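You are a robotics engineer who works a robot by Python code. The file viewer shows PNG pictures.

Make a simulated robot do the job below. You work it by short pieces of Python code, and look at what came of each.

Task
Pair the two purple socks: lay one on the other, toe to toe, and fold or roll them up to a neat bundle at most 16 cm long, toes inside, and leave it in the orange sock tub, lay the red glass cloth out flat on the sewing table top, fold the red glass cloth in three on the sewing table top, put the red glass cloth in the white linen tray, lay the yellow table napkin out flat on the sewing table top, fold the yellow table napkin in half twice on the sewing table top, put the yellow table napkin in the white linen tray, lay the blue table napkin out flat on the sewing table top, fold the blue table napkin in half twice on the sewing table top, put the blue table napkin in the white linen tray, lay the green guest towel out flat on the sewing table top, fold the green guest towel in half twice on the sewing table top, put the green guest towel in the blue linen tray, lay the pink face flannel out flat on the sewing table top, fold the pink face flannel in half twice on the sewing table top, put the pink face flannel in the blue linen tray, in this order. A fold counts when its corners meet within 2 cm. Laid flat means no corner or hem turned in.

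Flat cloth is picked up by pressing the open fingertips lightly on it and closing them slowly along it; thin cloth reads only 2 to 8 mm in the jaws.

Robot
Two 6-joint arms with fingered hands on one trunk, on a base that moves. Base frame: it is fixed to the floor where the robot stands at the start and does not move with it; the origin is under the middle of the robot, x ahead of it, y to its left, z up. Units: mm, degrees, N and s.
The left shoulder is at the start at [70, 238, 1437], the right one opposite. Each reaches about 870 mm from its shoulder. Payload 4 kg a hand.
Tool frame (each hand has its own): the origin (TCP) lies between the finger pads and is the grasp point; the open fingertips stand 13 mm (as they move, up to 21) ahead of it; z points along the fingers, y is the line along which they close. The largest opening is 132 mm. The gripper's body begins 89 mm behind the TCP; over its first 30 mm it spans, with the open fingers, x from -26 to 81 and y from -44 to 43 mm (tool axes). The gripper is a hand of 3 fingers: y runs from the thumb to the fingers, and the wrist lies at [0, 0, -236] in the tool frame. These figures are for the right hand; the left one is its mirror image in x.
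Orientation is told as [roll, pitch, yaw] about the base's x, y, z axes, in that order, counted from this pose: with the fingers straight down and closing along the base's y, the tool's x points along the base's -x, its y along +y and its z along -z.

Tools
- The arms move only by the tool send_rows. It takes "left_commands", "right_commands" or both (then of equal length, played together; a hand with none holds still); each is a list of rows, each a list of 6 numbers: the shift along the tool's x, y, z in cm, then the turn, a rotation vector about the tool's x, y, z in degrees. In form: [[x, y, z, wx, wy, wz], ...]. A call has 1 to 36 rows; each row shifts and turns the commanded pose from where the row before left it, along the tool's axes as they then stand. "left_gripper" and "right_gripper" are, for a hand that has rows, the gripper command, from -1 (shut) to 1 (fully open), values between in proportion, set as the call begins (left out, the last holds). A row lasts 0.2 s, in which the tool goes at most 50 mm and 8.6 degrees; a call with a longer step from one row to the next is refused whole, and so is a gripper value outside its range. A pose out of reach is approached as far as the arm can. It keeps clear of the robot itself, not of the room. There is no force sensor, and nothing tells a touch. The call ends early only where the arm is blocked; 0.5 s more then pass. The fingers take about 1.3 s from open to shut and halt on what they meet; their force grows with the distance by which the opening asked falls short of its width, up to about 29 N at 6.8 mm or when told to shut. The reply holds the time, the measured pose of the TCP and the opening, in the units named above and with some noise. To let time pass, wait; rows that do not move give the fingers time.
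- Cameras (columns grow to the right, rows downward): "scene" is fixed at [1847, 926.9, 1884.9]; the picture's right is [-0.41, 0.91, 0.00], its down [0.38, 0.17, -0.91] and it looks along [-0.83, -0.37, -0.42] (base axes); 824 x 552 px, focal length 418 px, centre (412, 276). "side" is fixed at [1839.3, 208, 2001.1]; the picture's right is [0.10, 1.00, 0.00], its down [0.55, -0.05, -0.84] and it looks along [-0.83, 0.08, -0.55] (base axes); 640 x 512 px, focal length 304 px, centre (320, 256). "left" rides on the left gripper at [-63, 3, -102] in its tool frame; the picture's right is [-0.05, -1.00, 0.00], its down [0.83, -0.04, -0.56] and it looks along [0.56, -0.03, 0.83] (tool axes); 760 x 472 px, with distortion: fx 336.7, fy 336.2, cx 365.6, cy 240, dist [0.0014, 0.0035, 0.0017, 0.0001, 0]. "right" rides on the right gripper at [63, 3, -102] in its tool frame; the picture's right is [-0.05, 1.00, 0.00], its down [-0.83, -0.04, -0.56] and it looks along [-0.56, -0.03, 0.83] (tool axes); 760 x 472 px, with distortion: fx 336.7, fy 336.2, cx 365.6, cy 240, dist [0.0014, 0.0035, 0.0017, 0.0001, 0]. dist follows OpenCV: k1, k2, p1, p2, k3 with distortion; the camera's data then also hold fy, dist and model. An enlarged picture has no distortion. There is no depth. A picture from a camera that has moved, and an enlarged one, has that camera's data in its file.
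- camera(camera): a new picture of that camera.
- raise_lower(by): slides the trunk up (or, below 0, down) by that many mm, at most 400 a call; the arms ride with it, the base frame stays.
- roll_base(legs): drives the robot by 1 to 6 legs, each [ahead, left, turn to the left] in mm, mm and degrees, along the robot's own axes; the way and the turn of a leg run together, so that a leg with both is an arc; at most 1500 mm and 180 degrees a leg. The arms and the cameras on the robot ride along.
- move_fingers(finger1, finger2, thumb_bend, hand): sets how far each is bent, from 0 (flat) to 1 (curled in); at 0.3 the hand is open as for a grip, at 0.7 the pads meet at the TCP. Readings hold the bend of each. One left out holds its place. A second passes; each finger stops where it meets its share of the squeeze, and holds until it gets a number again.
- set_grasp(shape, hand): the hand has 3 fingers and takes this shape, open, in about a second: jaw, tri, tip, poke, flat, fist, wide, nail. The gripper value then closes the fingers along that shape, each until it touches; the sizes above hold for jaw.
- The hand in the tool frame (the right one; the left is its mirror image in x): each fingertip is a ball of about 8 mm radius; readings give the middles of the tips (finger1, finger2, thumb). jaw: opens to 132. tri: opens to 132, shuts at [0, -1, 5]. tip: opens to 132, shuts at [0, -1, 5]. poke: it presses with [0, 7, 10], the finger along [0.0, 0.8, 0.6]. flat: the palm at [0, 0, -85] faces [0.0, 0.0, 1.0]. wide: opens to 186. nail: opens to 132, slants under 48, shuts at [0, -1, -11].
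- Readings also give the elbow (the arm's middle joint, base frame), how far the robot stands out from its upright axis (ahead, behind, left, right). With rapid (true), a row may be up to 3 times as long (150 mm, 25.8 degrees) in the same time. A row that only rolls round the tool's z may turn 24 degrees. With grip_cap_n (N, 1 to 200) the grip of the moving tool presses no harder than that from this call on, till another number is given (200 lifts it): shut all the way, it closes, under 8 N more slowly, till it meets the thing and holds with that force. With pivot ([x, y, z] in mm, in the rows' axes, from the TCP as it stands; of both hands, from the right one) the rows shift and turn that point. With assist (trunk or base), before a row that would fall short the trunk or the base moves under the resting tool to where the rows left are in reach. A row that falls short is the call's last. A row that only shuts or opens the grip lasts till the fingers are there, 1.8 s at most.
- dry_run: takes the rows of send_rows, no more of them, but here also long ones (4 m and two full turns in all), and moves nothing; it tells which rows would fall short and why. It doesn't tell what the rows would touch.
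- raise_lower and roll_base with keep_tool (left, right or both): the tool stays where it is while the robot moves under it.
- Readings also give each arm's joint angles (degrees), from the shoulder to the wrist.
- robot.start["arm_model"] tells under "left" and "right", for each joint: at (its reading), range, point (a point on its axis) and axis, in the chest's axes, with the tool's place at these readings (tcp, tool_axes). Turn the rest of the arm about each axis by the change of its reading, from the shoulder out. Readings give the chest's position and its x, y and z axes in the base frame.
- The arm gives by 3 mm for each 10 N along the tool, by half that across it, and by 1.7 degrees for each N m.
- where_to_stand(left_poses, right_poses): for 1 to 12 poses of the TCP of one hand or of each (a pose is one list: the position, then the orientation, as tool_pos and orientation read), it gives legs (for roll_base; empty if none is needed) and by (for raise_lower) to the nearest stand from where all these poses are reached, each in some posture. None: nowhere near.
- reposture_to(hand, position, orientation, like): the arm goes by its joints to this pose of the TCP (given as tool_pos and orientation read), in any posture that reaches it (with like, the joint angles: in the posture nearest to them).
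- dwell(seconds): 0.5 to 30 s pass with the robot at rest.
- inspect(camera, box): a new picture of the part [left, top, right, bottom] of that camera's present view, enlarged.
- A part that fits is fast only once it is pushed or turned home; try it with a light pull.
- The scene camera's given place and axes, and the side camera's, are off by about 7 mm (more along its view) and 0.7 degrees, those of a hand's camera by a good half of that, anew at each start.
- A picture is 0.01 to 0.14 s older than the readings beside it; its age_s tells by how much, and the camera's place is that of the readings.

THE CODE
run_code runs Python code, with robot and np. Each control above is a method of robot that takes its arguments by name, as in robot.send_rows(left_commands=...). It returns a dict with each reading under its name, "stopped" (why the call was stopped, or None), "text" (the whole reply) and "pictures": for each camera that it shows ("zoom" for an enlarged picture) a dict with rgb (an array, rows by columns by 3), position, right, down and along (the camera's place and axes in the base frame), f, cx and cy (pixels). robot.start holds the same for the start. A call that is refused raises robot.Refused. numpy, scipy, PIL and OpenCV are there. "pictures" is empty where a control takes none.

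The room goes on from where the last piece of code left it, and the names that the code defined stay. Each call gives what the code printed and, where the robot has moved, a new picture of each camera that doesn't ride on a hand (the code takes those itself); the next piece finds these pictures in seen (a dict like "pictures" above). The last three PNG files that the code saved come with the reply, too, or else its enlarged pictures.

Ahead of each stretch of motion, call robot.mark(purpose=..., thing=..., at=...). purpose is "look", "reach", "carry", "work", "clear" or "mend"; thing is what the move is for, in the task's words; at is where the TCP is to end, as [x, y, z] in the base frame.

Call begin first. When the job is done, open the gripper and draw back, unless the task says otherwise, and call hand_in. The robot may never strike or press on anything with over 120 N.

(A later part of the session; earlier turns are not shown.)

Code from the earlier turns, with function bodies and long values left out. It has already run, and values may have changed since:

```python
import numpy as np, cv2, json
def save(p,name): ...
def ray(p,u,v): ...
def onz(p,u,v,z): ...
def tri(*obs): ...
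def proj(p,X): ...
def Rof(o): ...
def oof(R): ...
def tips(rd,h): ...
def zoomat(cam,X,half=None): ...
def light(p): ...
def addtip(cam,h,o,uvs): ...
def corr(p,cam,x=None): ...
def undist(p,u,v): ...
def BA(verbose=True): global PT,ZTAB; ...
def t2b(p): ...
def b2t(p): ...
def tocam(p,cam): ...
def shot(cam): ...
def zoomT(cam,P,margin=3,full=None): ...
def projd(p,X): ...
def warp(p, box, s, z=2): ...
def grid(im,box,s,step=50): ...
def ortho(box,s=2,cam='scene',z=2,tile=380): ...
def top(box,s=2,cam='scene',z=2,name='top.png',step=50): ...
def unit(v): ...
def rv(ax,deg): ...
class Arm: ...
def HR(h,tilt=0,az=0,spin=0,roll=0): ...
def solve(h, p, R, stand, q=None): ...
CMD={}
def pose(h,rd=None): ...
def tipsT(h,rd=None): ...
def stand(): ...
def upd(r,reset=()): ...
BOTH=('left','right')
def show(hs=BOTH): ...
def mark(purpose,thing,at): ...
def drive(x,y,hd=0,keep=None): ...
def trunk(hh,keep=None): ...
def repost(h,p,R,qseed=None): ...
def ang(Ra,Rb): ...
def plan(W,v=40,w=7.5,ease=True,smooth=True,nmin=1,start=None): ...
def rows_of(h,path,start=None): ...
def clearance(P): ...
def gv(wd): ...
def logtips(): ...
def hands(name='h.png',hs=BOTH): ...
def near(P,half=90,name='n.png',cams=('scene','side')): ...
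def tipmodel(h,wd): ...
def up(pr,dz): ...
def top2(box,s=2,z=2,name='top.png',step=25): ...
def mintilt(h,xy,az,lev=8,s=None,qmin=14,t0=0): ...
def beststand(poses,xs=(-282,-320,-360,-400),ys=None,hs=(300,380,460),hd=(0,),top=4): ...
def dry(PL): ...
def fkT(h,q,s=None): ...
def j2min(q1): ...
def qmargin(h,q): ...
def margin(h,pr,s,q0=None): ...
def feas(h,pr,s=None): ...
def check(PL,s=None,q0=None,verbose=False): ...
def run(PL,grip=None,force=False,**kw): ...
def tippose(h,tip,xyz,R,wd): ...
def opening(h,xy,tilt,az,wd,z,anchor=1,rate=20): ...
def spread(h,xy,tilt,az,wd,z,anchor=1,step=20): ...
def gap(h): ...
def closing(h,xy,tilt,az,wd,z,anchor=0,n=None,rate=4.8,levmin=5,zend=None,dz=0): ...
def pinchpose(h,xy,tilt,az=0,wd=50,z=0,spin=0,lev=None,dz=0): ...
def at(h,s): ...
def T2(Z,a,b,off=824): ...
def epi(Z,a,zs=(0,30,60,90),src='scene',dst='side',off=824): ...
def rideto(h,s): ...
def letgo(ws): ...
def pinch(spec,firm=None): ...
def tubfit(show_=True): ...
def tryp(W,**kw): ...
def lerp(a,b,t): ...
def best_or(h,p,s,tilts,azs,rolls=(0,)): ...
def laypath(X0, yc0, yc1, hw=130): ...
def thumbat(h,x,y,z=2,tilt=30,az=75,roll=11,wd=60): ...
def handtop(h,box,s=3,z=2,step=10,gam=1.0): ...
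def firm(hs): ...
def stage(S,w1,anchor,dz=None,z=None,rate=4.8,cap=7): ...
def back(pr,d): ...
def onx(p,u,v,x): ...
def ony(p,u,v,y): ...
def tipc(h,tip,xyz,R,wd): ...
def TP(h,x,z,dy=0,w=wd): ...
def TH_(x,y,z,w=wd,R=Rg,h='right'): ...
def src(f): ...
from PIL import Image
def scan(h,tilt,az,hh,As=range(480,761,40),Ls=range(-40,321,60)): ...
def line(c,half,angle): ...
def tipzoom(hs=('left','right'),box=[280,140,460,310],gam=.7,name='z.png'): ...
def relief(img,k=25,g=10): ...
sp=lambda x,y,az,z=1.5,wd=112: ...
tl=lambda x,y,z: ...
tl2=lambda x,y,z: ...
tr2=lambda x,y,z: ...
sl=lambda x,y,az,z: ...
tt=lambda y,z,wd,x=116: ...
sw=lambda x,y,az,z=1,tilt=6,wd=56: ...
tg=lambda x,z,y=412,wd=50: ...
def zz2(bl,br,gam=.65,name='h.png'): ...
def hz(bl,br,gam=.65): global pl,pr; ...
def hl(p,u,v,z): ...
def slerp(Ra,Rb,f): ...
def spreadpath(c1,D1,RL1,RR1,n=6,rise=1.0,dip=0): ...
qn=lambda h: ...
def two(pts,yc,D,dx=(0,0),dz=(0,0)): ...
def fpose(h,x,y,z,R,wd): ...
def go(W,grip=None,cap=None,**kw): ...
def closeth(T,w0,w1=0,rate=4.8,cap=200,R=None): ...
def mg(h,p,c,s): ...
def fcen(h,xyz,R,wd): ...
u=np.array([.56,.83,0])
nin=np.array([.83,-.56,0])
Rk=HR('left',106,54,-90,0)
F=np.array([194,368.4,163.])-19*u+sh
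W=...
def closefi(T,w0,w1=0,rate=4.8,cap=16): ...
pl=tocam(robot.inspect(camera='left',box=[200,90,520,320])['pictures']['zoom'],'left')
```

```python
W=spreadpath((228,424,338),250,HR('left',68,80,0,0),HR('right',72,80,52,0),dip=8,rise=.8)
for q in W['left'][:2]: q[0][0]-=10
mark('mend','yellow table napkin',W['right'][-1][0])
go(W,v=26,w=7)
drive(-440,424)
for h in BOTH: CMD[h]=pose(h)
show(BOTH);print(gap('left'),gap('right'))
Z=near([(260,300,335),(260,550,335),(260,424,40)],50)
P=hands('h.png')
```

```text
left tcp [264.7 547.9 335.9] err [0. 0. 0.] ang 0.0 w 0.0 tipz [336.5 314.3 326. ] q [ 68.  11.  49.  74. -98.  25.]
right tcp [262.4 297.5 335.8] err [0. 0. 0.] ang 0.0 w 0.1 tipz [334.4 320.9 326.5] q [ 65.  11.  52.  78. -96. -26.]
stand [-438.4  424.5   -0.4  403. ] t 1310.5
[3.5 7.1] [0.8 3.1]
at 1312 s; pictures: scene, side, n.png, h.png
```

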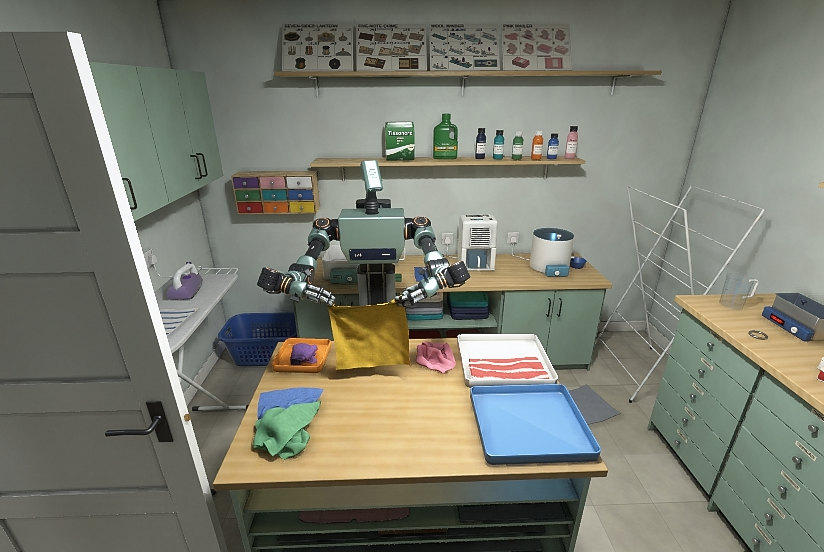

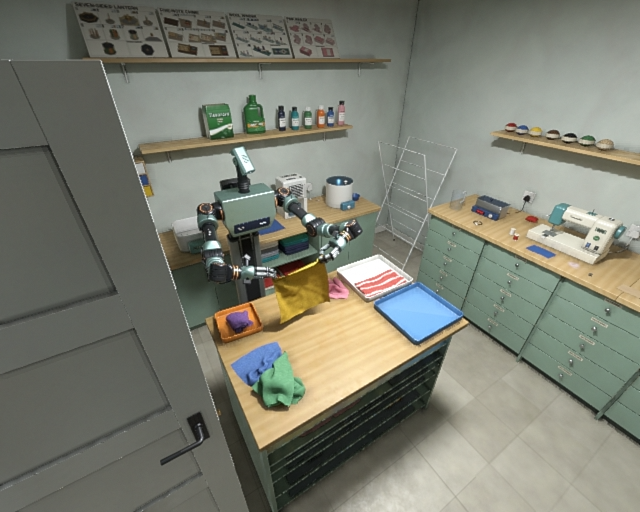

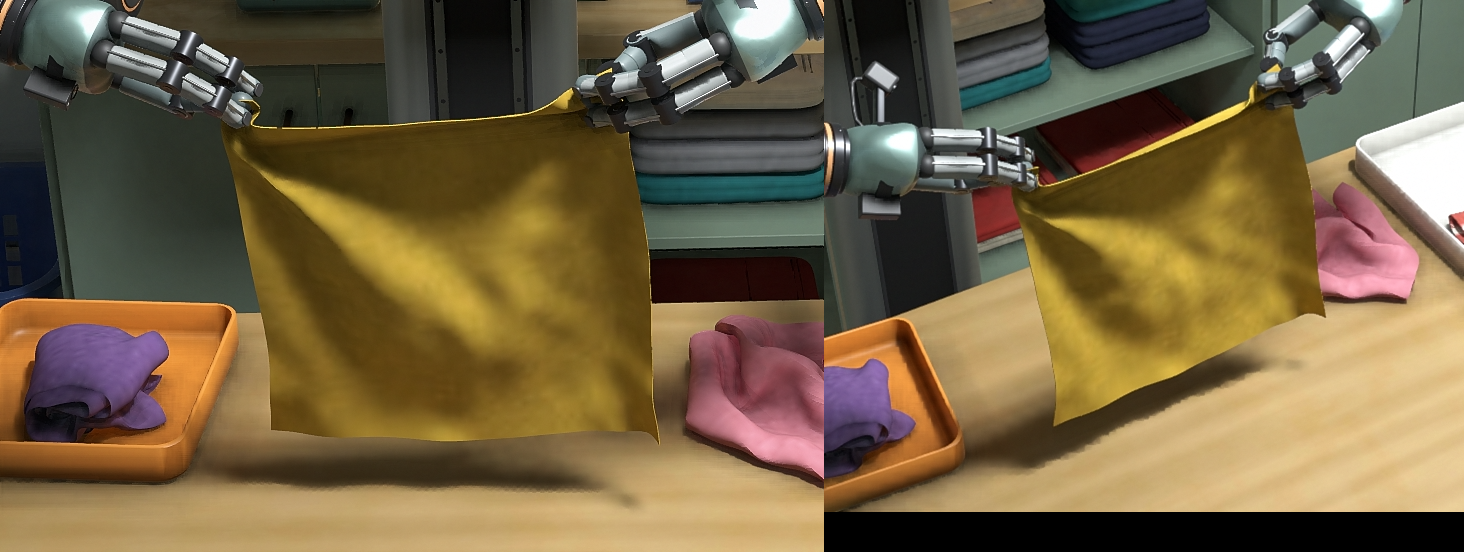

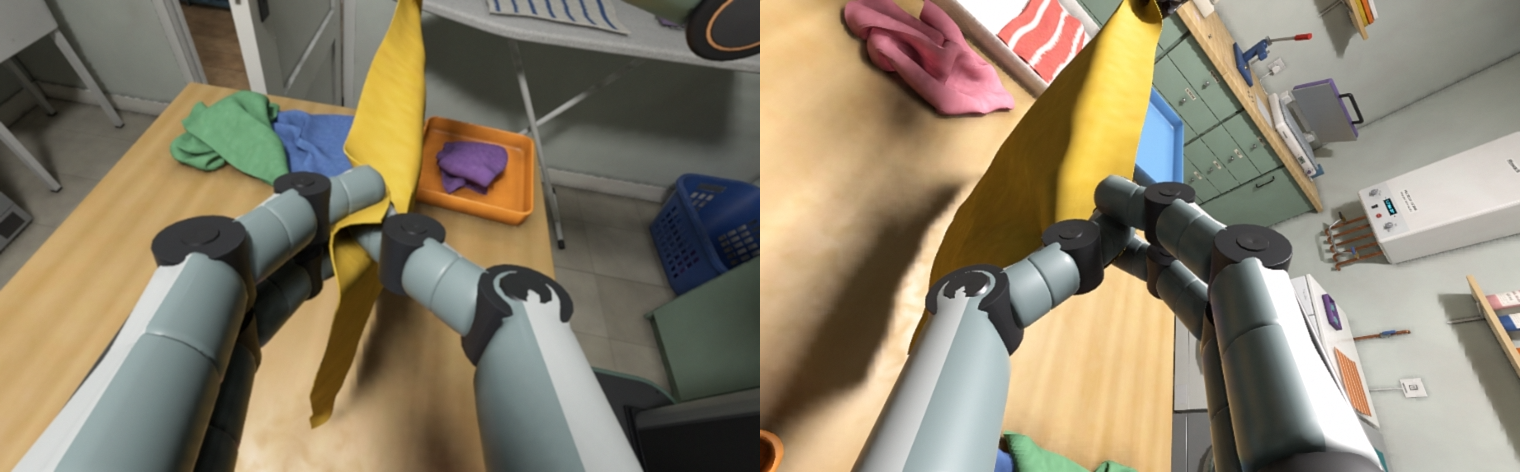

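```python
print(T2(Z,(272,430),(1056,425)),T2(Z,(658,444),(1325,316)))
L=lambda s_,t=66,az=80:(t,az,s_,0)
Rr=lambda s_,t=70,az=80:(t,az,s_,0)
W=two([(272,318,L(0),Rr(52)),(266,294,L(0),Rr(52)),(238,281,L(5),Rr(56)),(202,257,L(12),Rr(62)),(152,210,L(20),Rr(70)),(98,158,L(26),Rr(76)),(50,110,L(30),Rr(80)),(24,84,L(32),Rr(82))],420,257)
mark('work','yellow table napkin',W['right'][-1][0])
go(W,v=[14,12,14,18,22,22,20,14])
show(BOTH);print(gap('left'),gap('right'))
Z=near([(20,290,90),(20,550,90),(260,420,0)],40)
top2((-30,300,240,620),s=2)
```

```text
(array([285.9, 301.3,  72.6]), [9.7, 9.7]) (array([304.4, 585.3,  74.6]), [1.0, 1.0])
left tcp [ 24.2 549.1  84.4] err [0.2 0.6 0.4] ang 0.2 w 0.0 tipz [83.  66.1 72.7] q [  3.  23. 106.  86. -83.  -9.]
right tcp [ 22.6 292.7  85.4] err [-1.4  1.2  1.4] ang 0.2 w 0.1 tipz [77.9 76.8 75.7] q [  3.  23. 103.  91. -82. -62.]
stand [-441.2  424.7   -0.4  403.4] t 1317.1
[3.5 7.6] [0.8 3.9]
at 1317 s; pictures: scene, side, n.png, top.png
```

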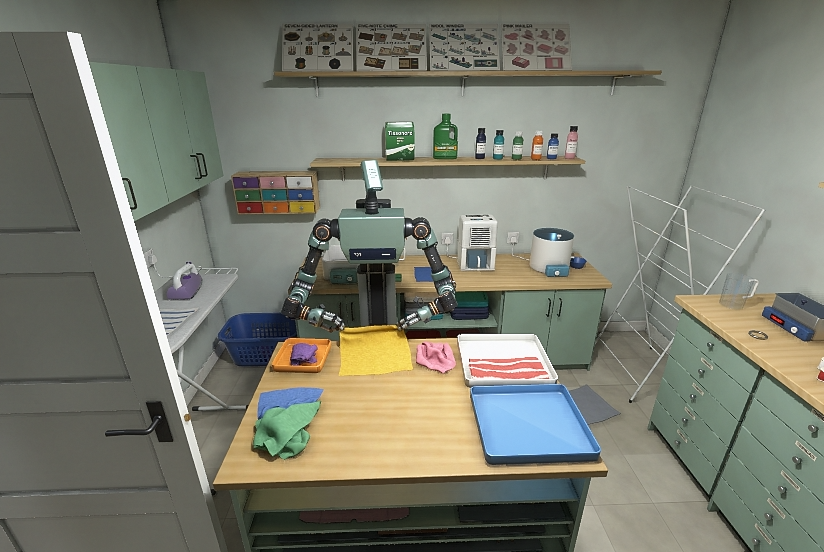

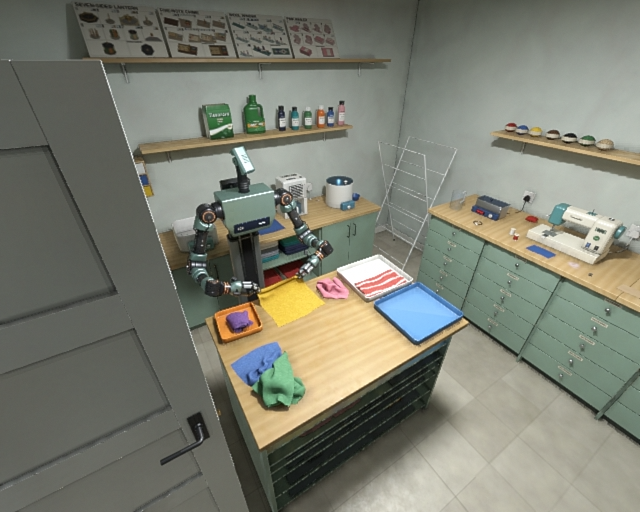

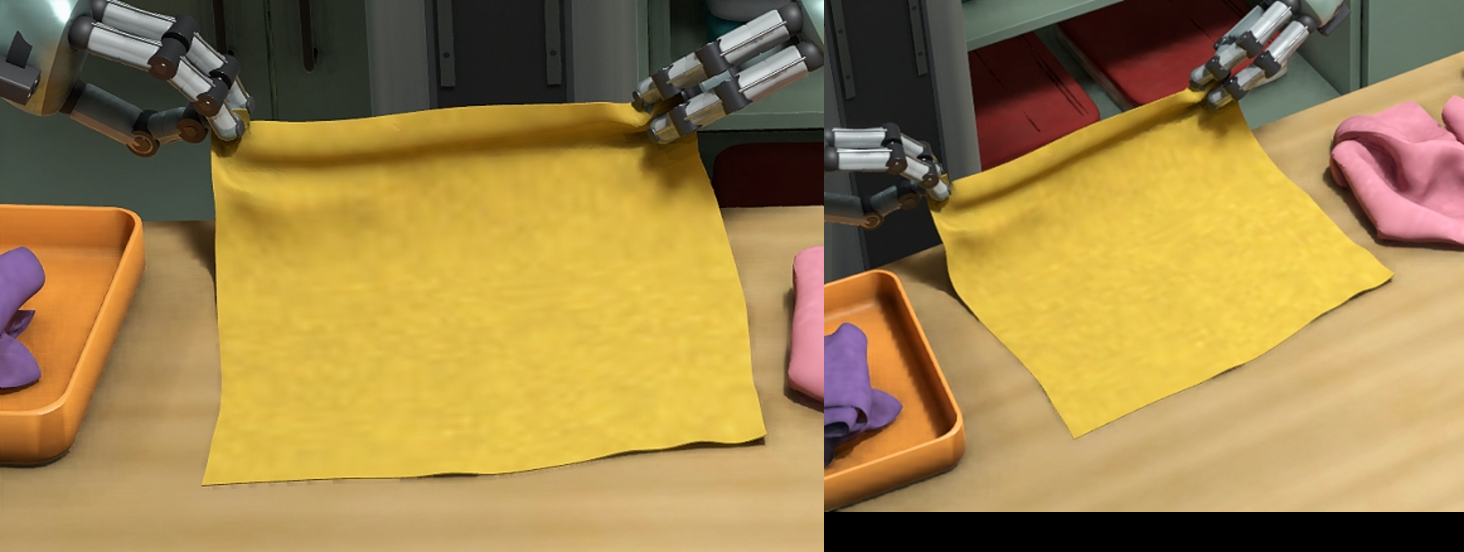

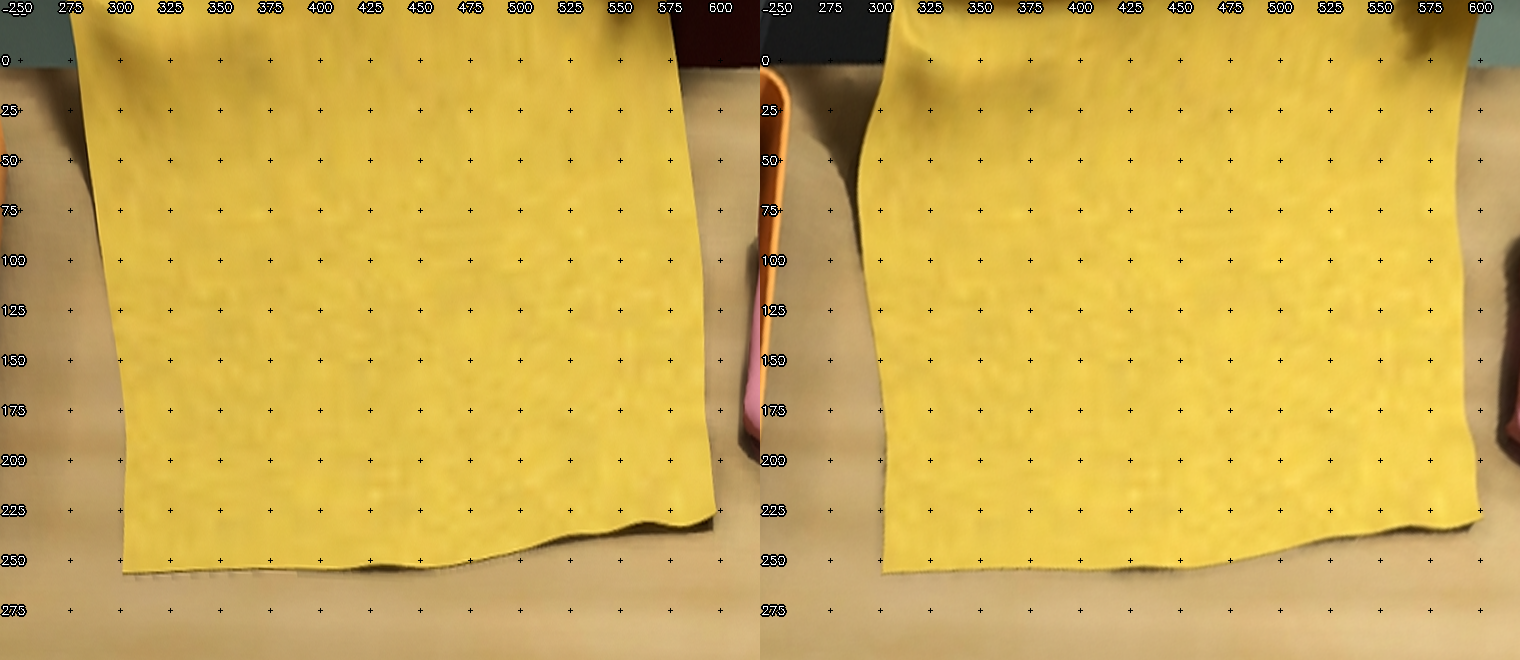

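```python
W={'left':[],'right':[]}
for (xr,xl,z,dy,sl,sr,t,az) in((40,36,98,3,20,70,65,80),(75,64,112,7,2,52,63,80),(120,103,112,11,-18,32,61,80),(168,148,94,15,-38,12,59,79),(206,185,66,18,-54,-6,58,78),(228,206,44,19,-64,-18,57,78)):
    W['left'].append((np.array([xl,549.+dy,z]),HR('left',t,az+2,sl,0)));W['right'].append((np.array([xr,292.+dy,z+3]),HR('right',t+2,az-2,sr,0)))
mark('work','yellow table napkin',W['right'][-1][0])
go(W,v=17)
show(BOTH);print(gap('left'),gap('right'))
top2((40,300,240,640),s=2)
Z1=near([pose('left')[0]],45,'n1.png');Z2=near([pose('right')[0]],45,'n2.png')
```

```text
left tcp [205.2 568.8  45.8] err [-0.8  0.8  1.8] ang 0.3 w 0.0 tipz [38.7 28.1 38.2] q [ 40.  11.  54.  66. -89.  69.]
right tcp [227.4 312.4  49.5] err [-0.6  1.4  2.5] ang 0.3 w 0.1 tipz [50.5 28.5 40.6] q [ 42.   7.  51.  64. -83.  25.]
stand [-438.6  424.5   -0.4  403.1] t 1321.3
[4.6 6.6] [0.8 3.9]
at 1321 s; pictures: scene, side, top.png, n1.png, n2.png
```

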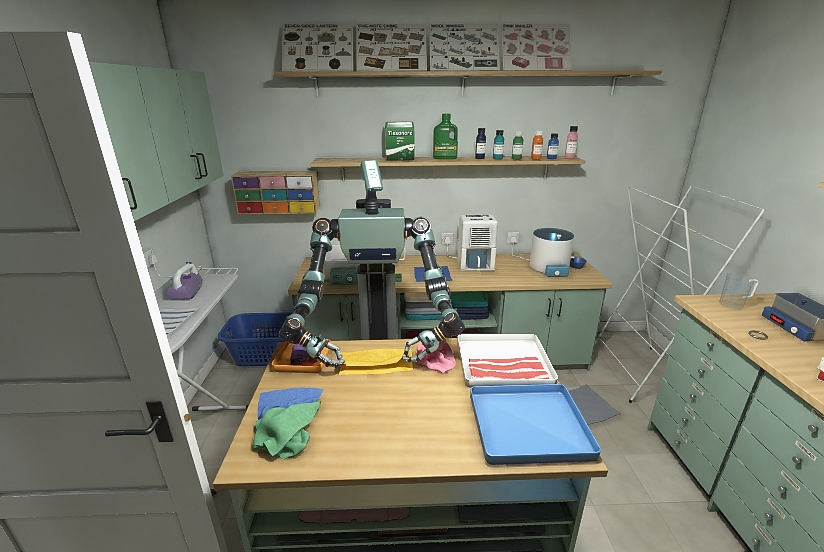

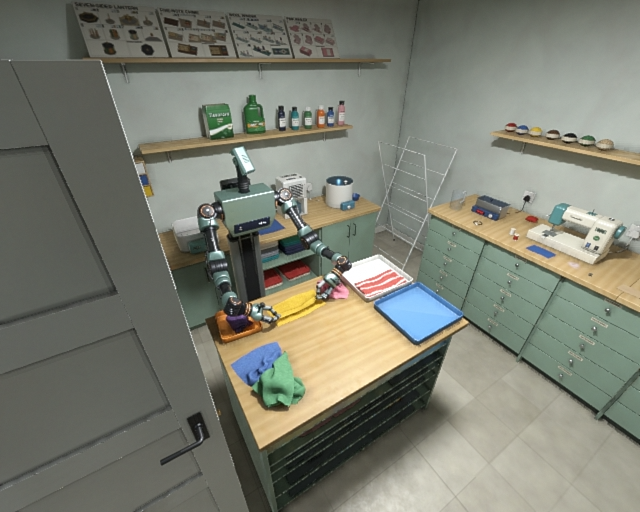

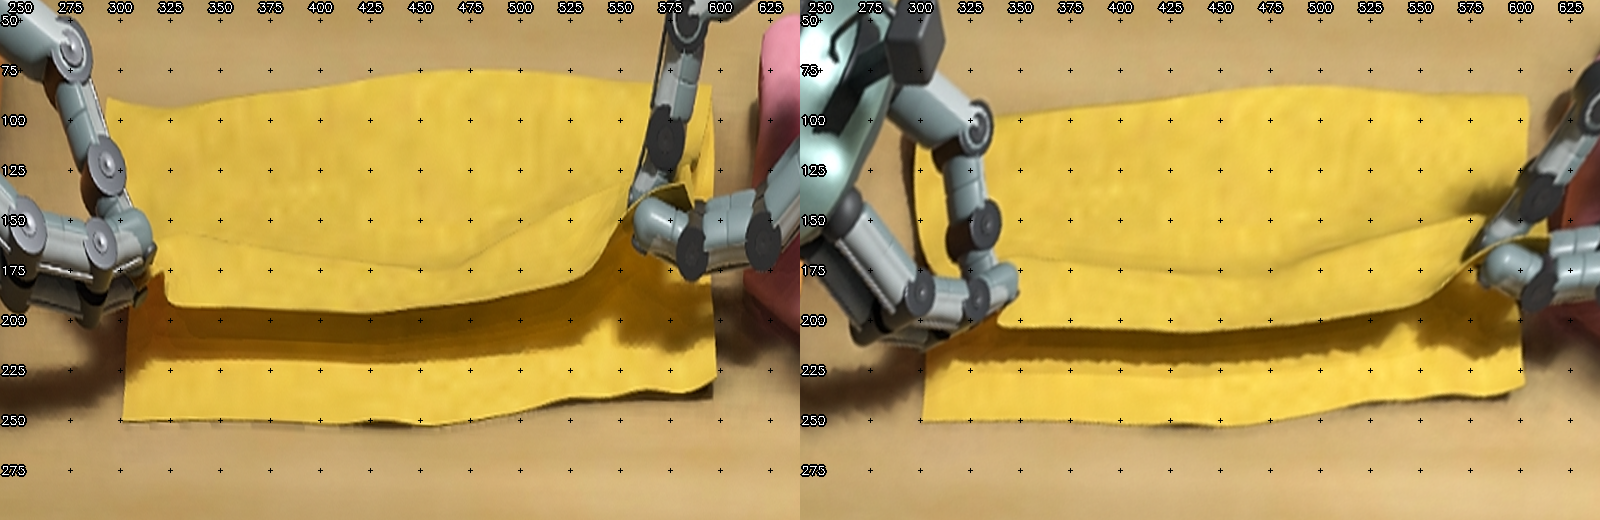

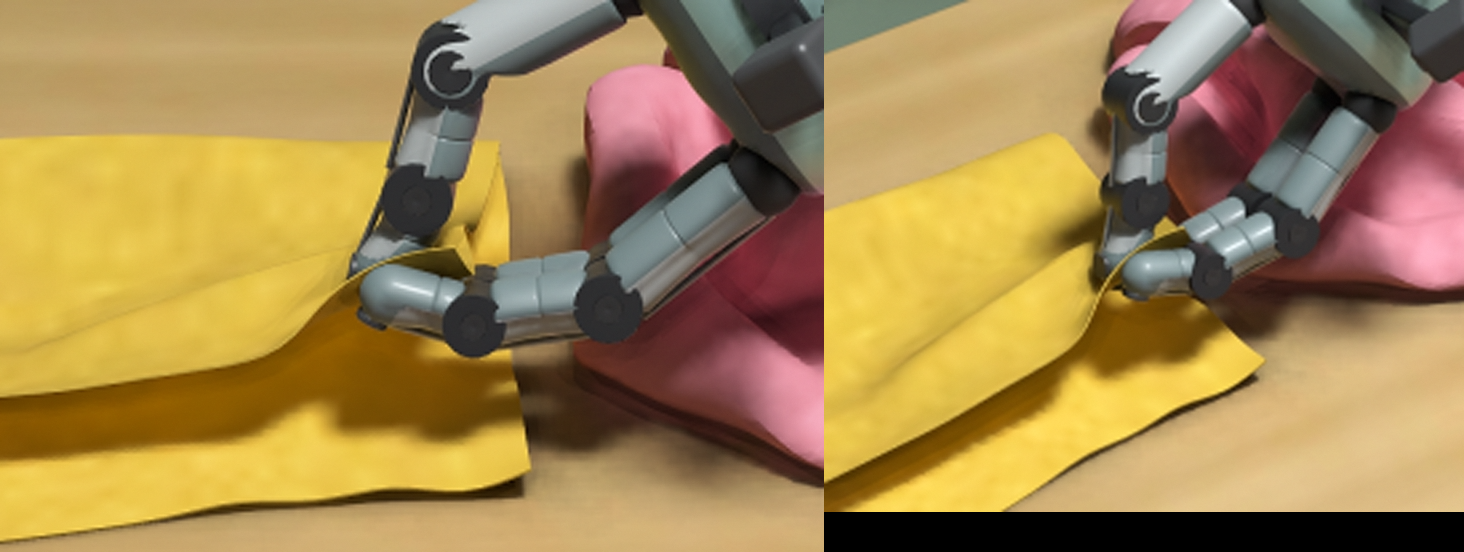

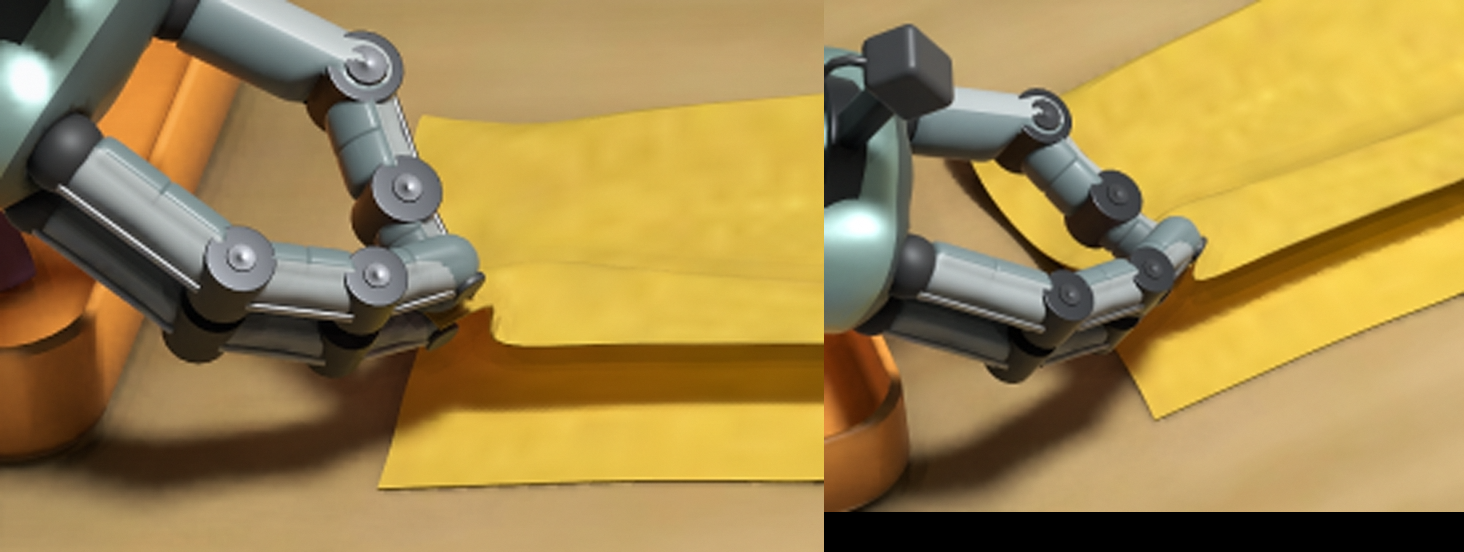

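```python
W={'left':[(np.array([216,569,34.]),HR('left',57,80,-70,0)),(np.array([225,570,23.]),HR('left',57,80,-76,0))],
   'right':[(np.array([238,311,38.]),HR('right',59,76,-24,0)),(np.array([247,311,27.]),HR('right',59,76,-28,0))]}
go(W,v=8)
show(BOTH)
top2((40,300,240,640),s=2)
Z1=near([pose('left')[0]],45,'n1.png');Z2=near([pose('right')[0]],45,'n2.png')
```

```text
left tcp [224.6 571.1  25.2] err [-0.4  1.1  2.2] ang 0.3 w 0.0 tipz [16.   9.2 17.8] q [ 47.  10.  38.  64. -86.  73.]
right tcp [247.4 314.3  28.5] err [0.4 3.3 1.5] ang 0.1 w 0.1 tipz [28.7  7.7 19.8] q [ 49.   6.  35.  64. -79.  27.]
stand [-438.5  424.5   -0.4  403.1] t 1323.3
at 1323 s; pictures: scene, side, top.png, n1.png, n2.png
```

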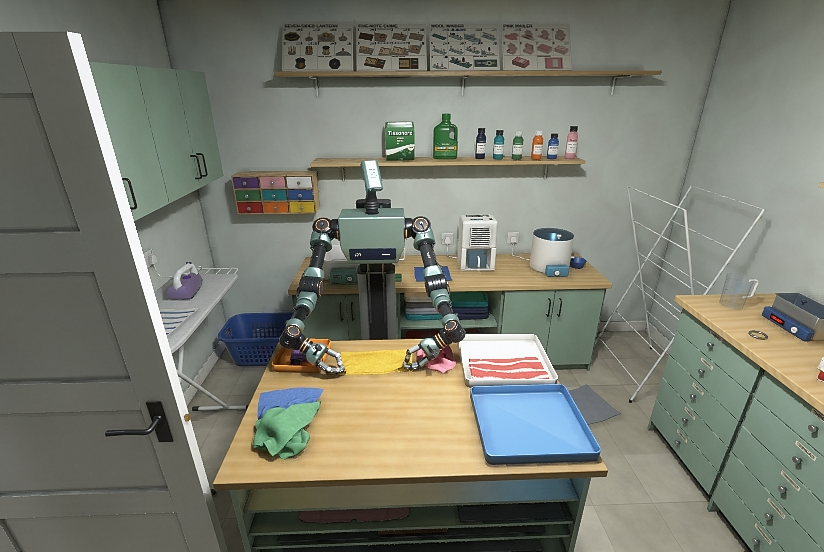

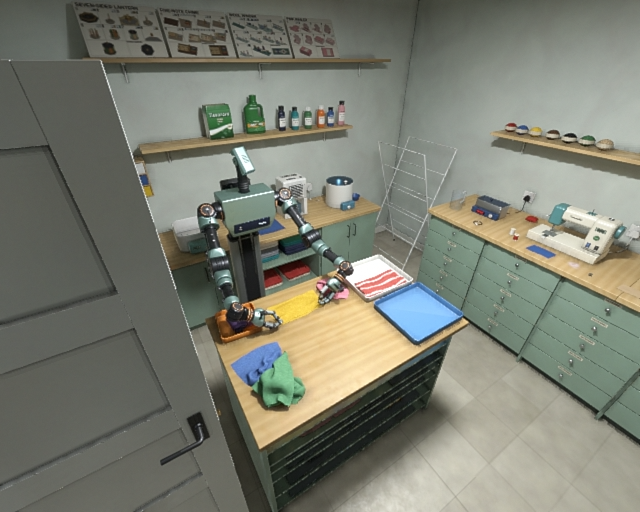

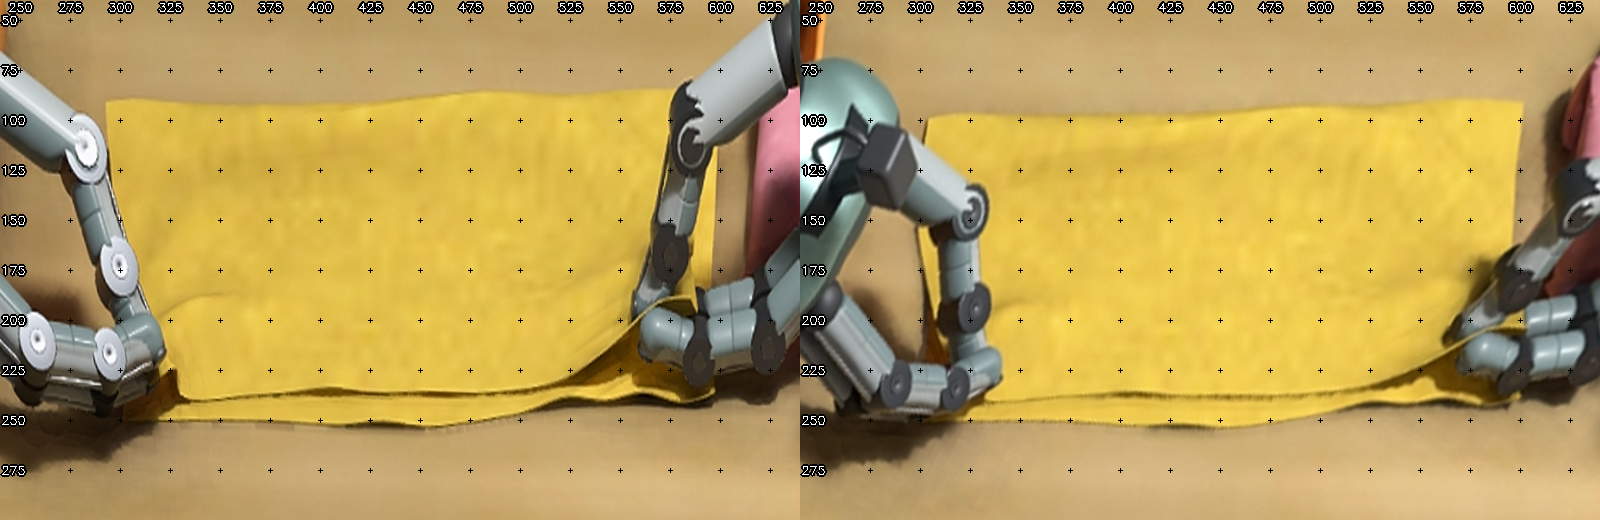

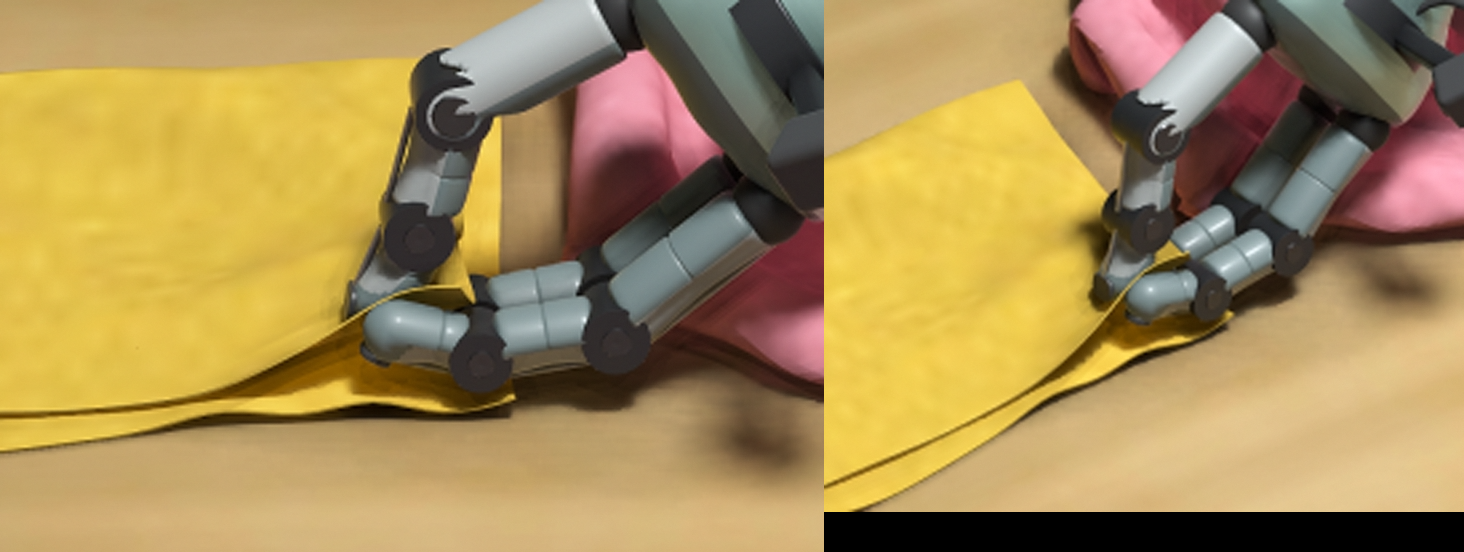

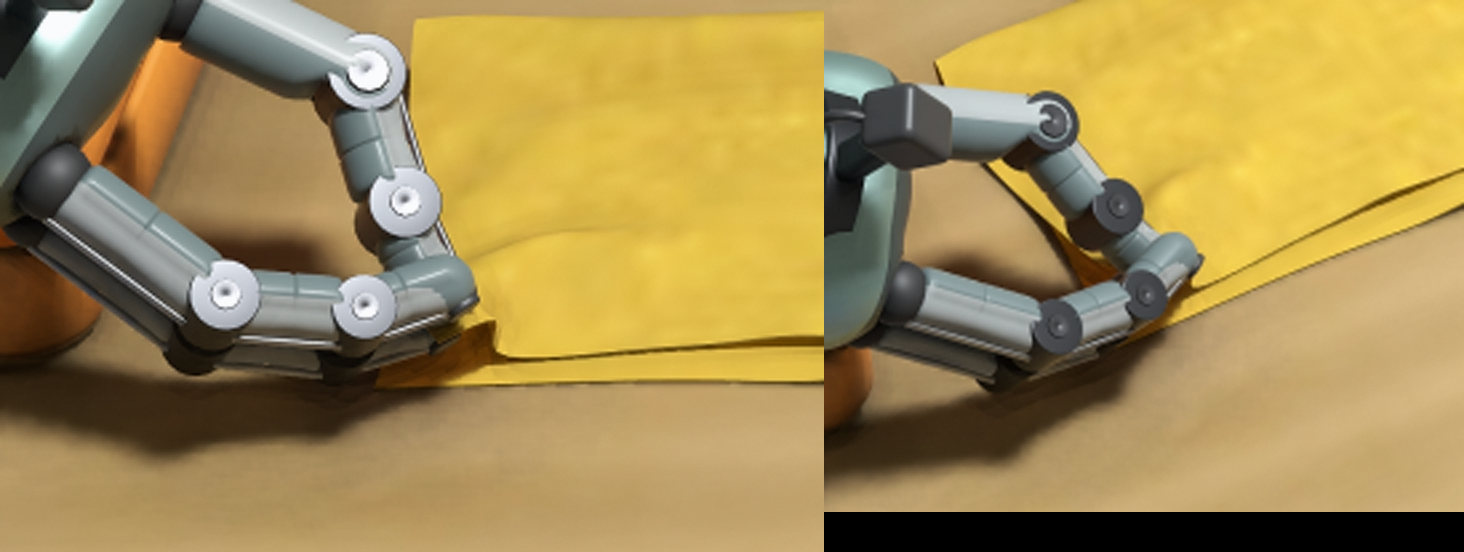

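```python
pL,RL=CMD['left'];pR,RR=CMD['right']
go({'left':[(pL+[5,2,0],RL)],'right':[(pR+[7,-3,0],RR)]},v=5)
def openfi(hs,w1,n=3,up=0):
    PL={}
    for h in hs:
        p,R=CMD[h];w0=float(np.mean(gap(h)))-17
        PL[h]=[(p-R[:,1]*(w1-w0)/2*f+[0,0,up*f],R) for f in ((.45,.85,1) if n==3 else np.linspace(0,1,n+1)[1:])]
    run(PL,grip={h:w1 for h in hs})
mark('clear','yellow table napkin',pR+[0,-50,60])
openfi(BOTH,22)
for h in BOTH: print(tipsT(h).round(0))
top2((40,300,240,640),s=2)
Z1=near([pose('left')[0]],45,'n1.png');Z2=near([pose('right')[0]],45,'n2.png')
```

```text
[[245. 571.  19.]
 [220. 570.  15.]
 [226. 548.  50.]]
[[263. 319.  35.]
 [249. 311.  16.]
 [224. 332.  43.]]
at 1325 s; pictures: scene, side, top.png, n1.png, n2.png
```

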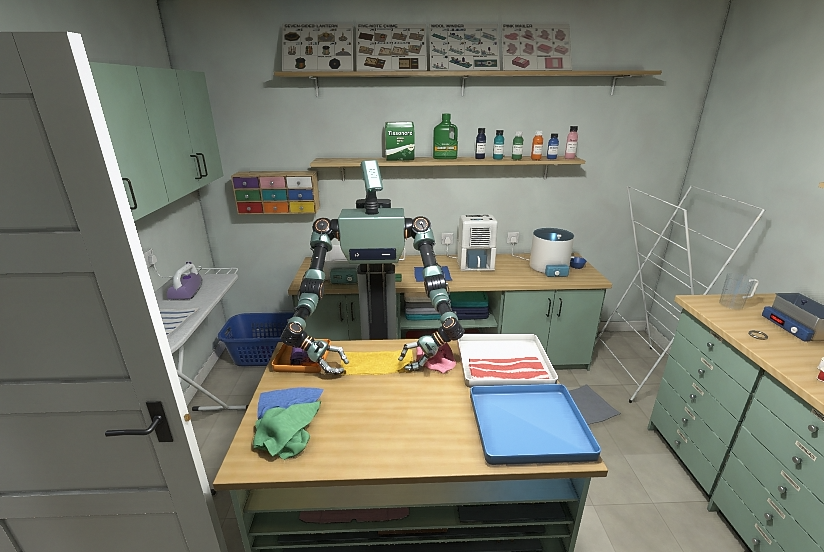

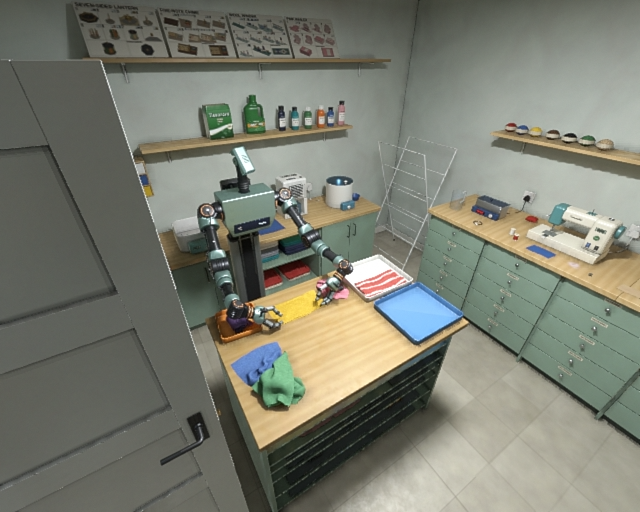

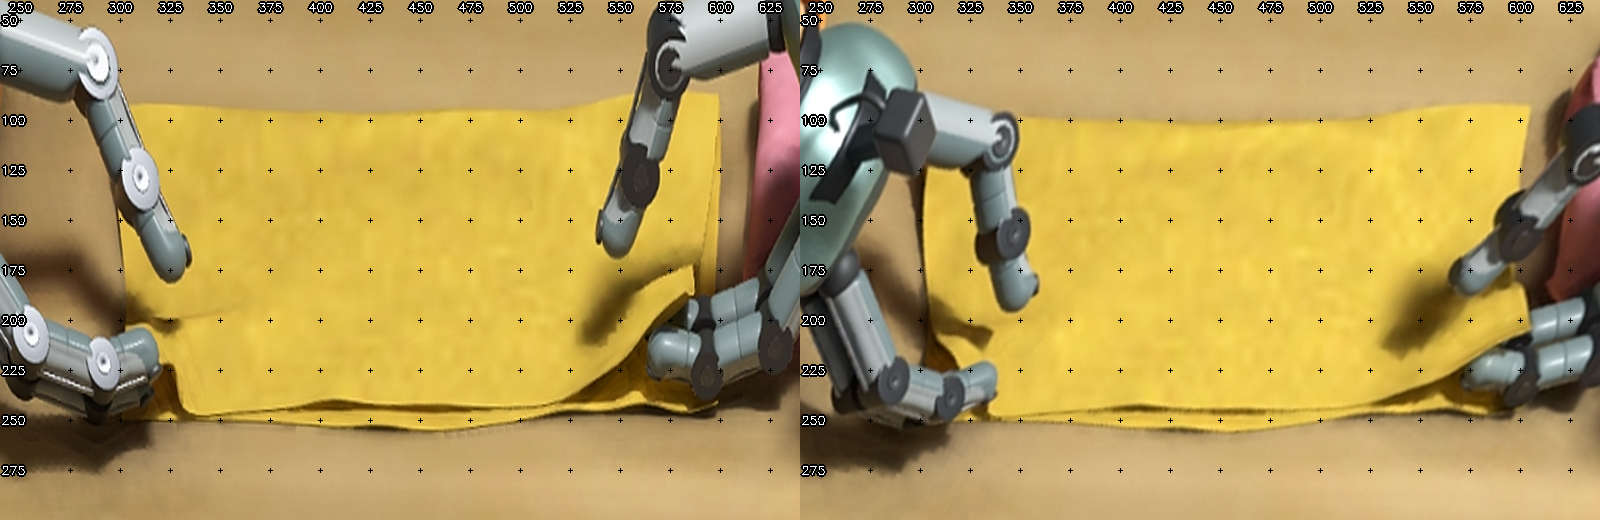

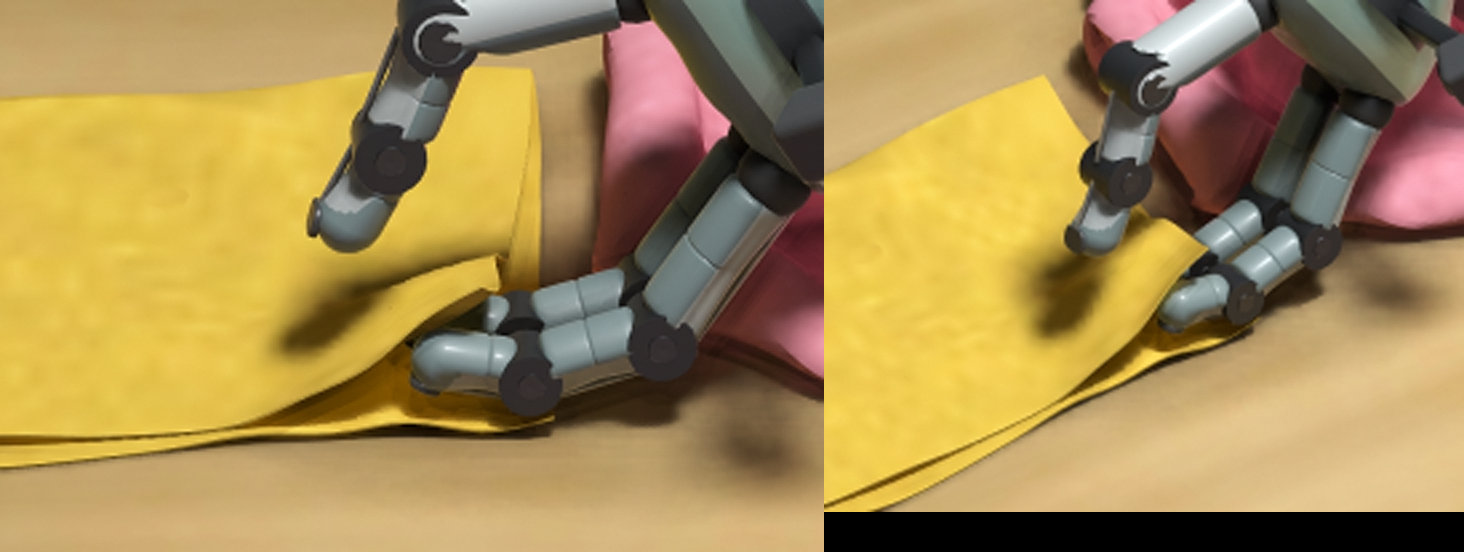

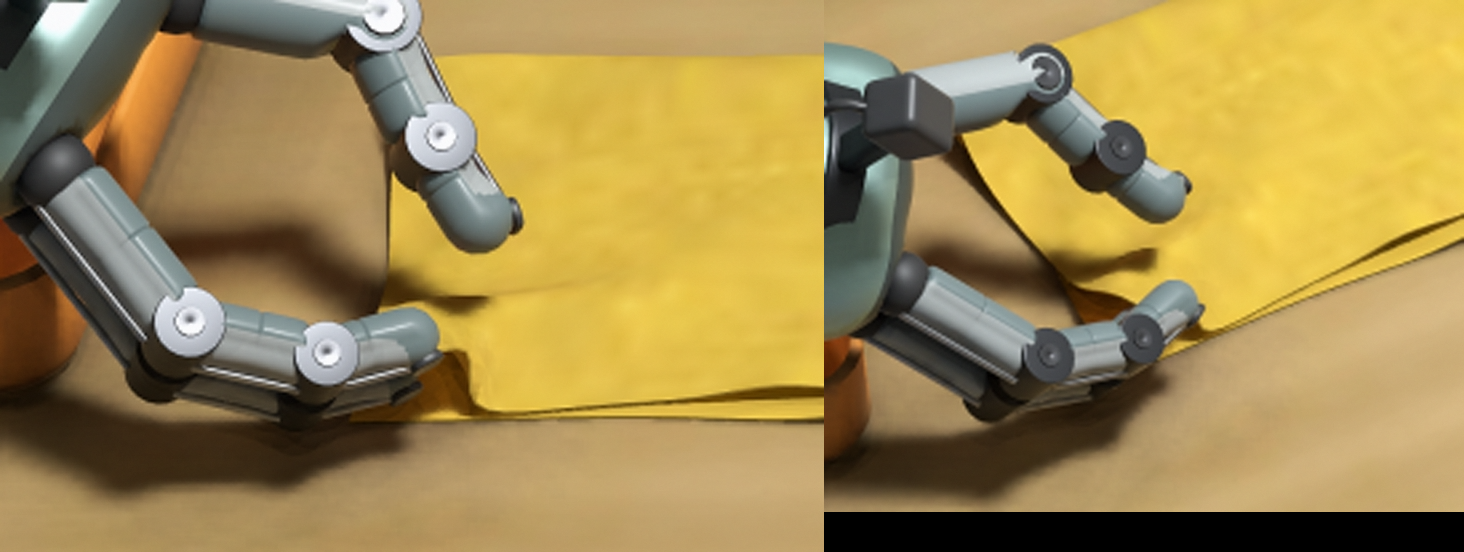

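```python
pL,RL=CMD['left'];pR,RR=CMD['right']
W={'left':[(pL+[3,14,3],RL),(pL+[6,32,9],RL),(pL+[4,44,32],RL),(pL+[-25,56,95],HR('left',54,74,-50,0))],
   'right':[(pR+[3,-12,2],RR),(pR+[5,-26,6],RR),(pR+[2,-32,30],RR),(np.array([215,285,100.]),HR('right',36,50,-20,0))]}
go(W,v=[7,9,18,35])
top2((40,300,240,640),s=2)
Z1=near([(245,595,5)],40,'n1.png');Z2=near([(250,303,5)],40,'n2.png')
```

```text
at 1328 s; pictures: scene, side, top.png, n1.png, n2.png
```

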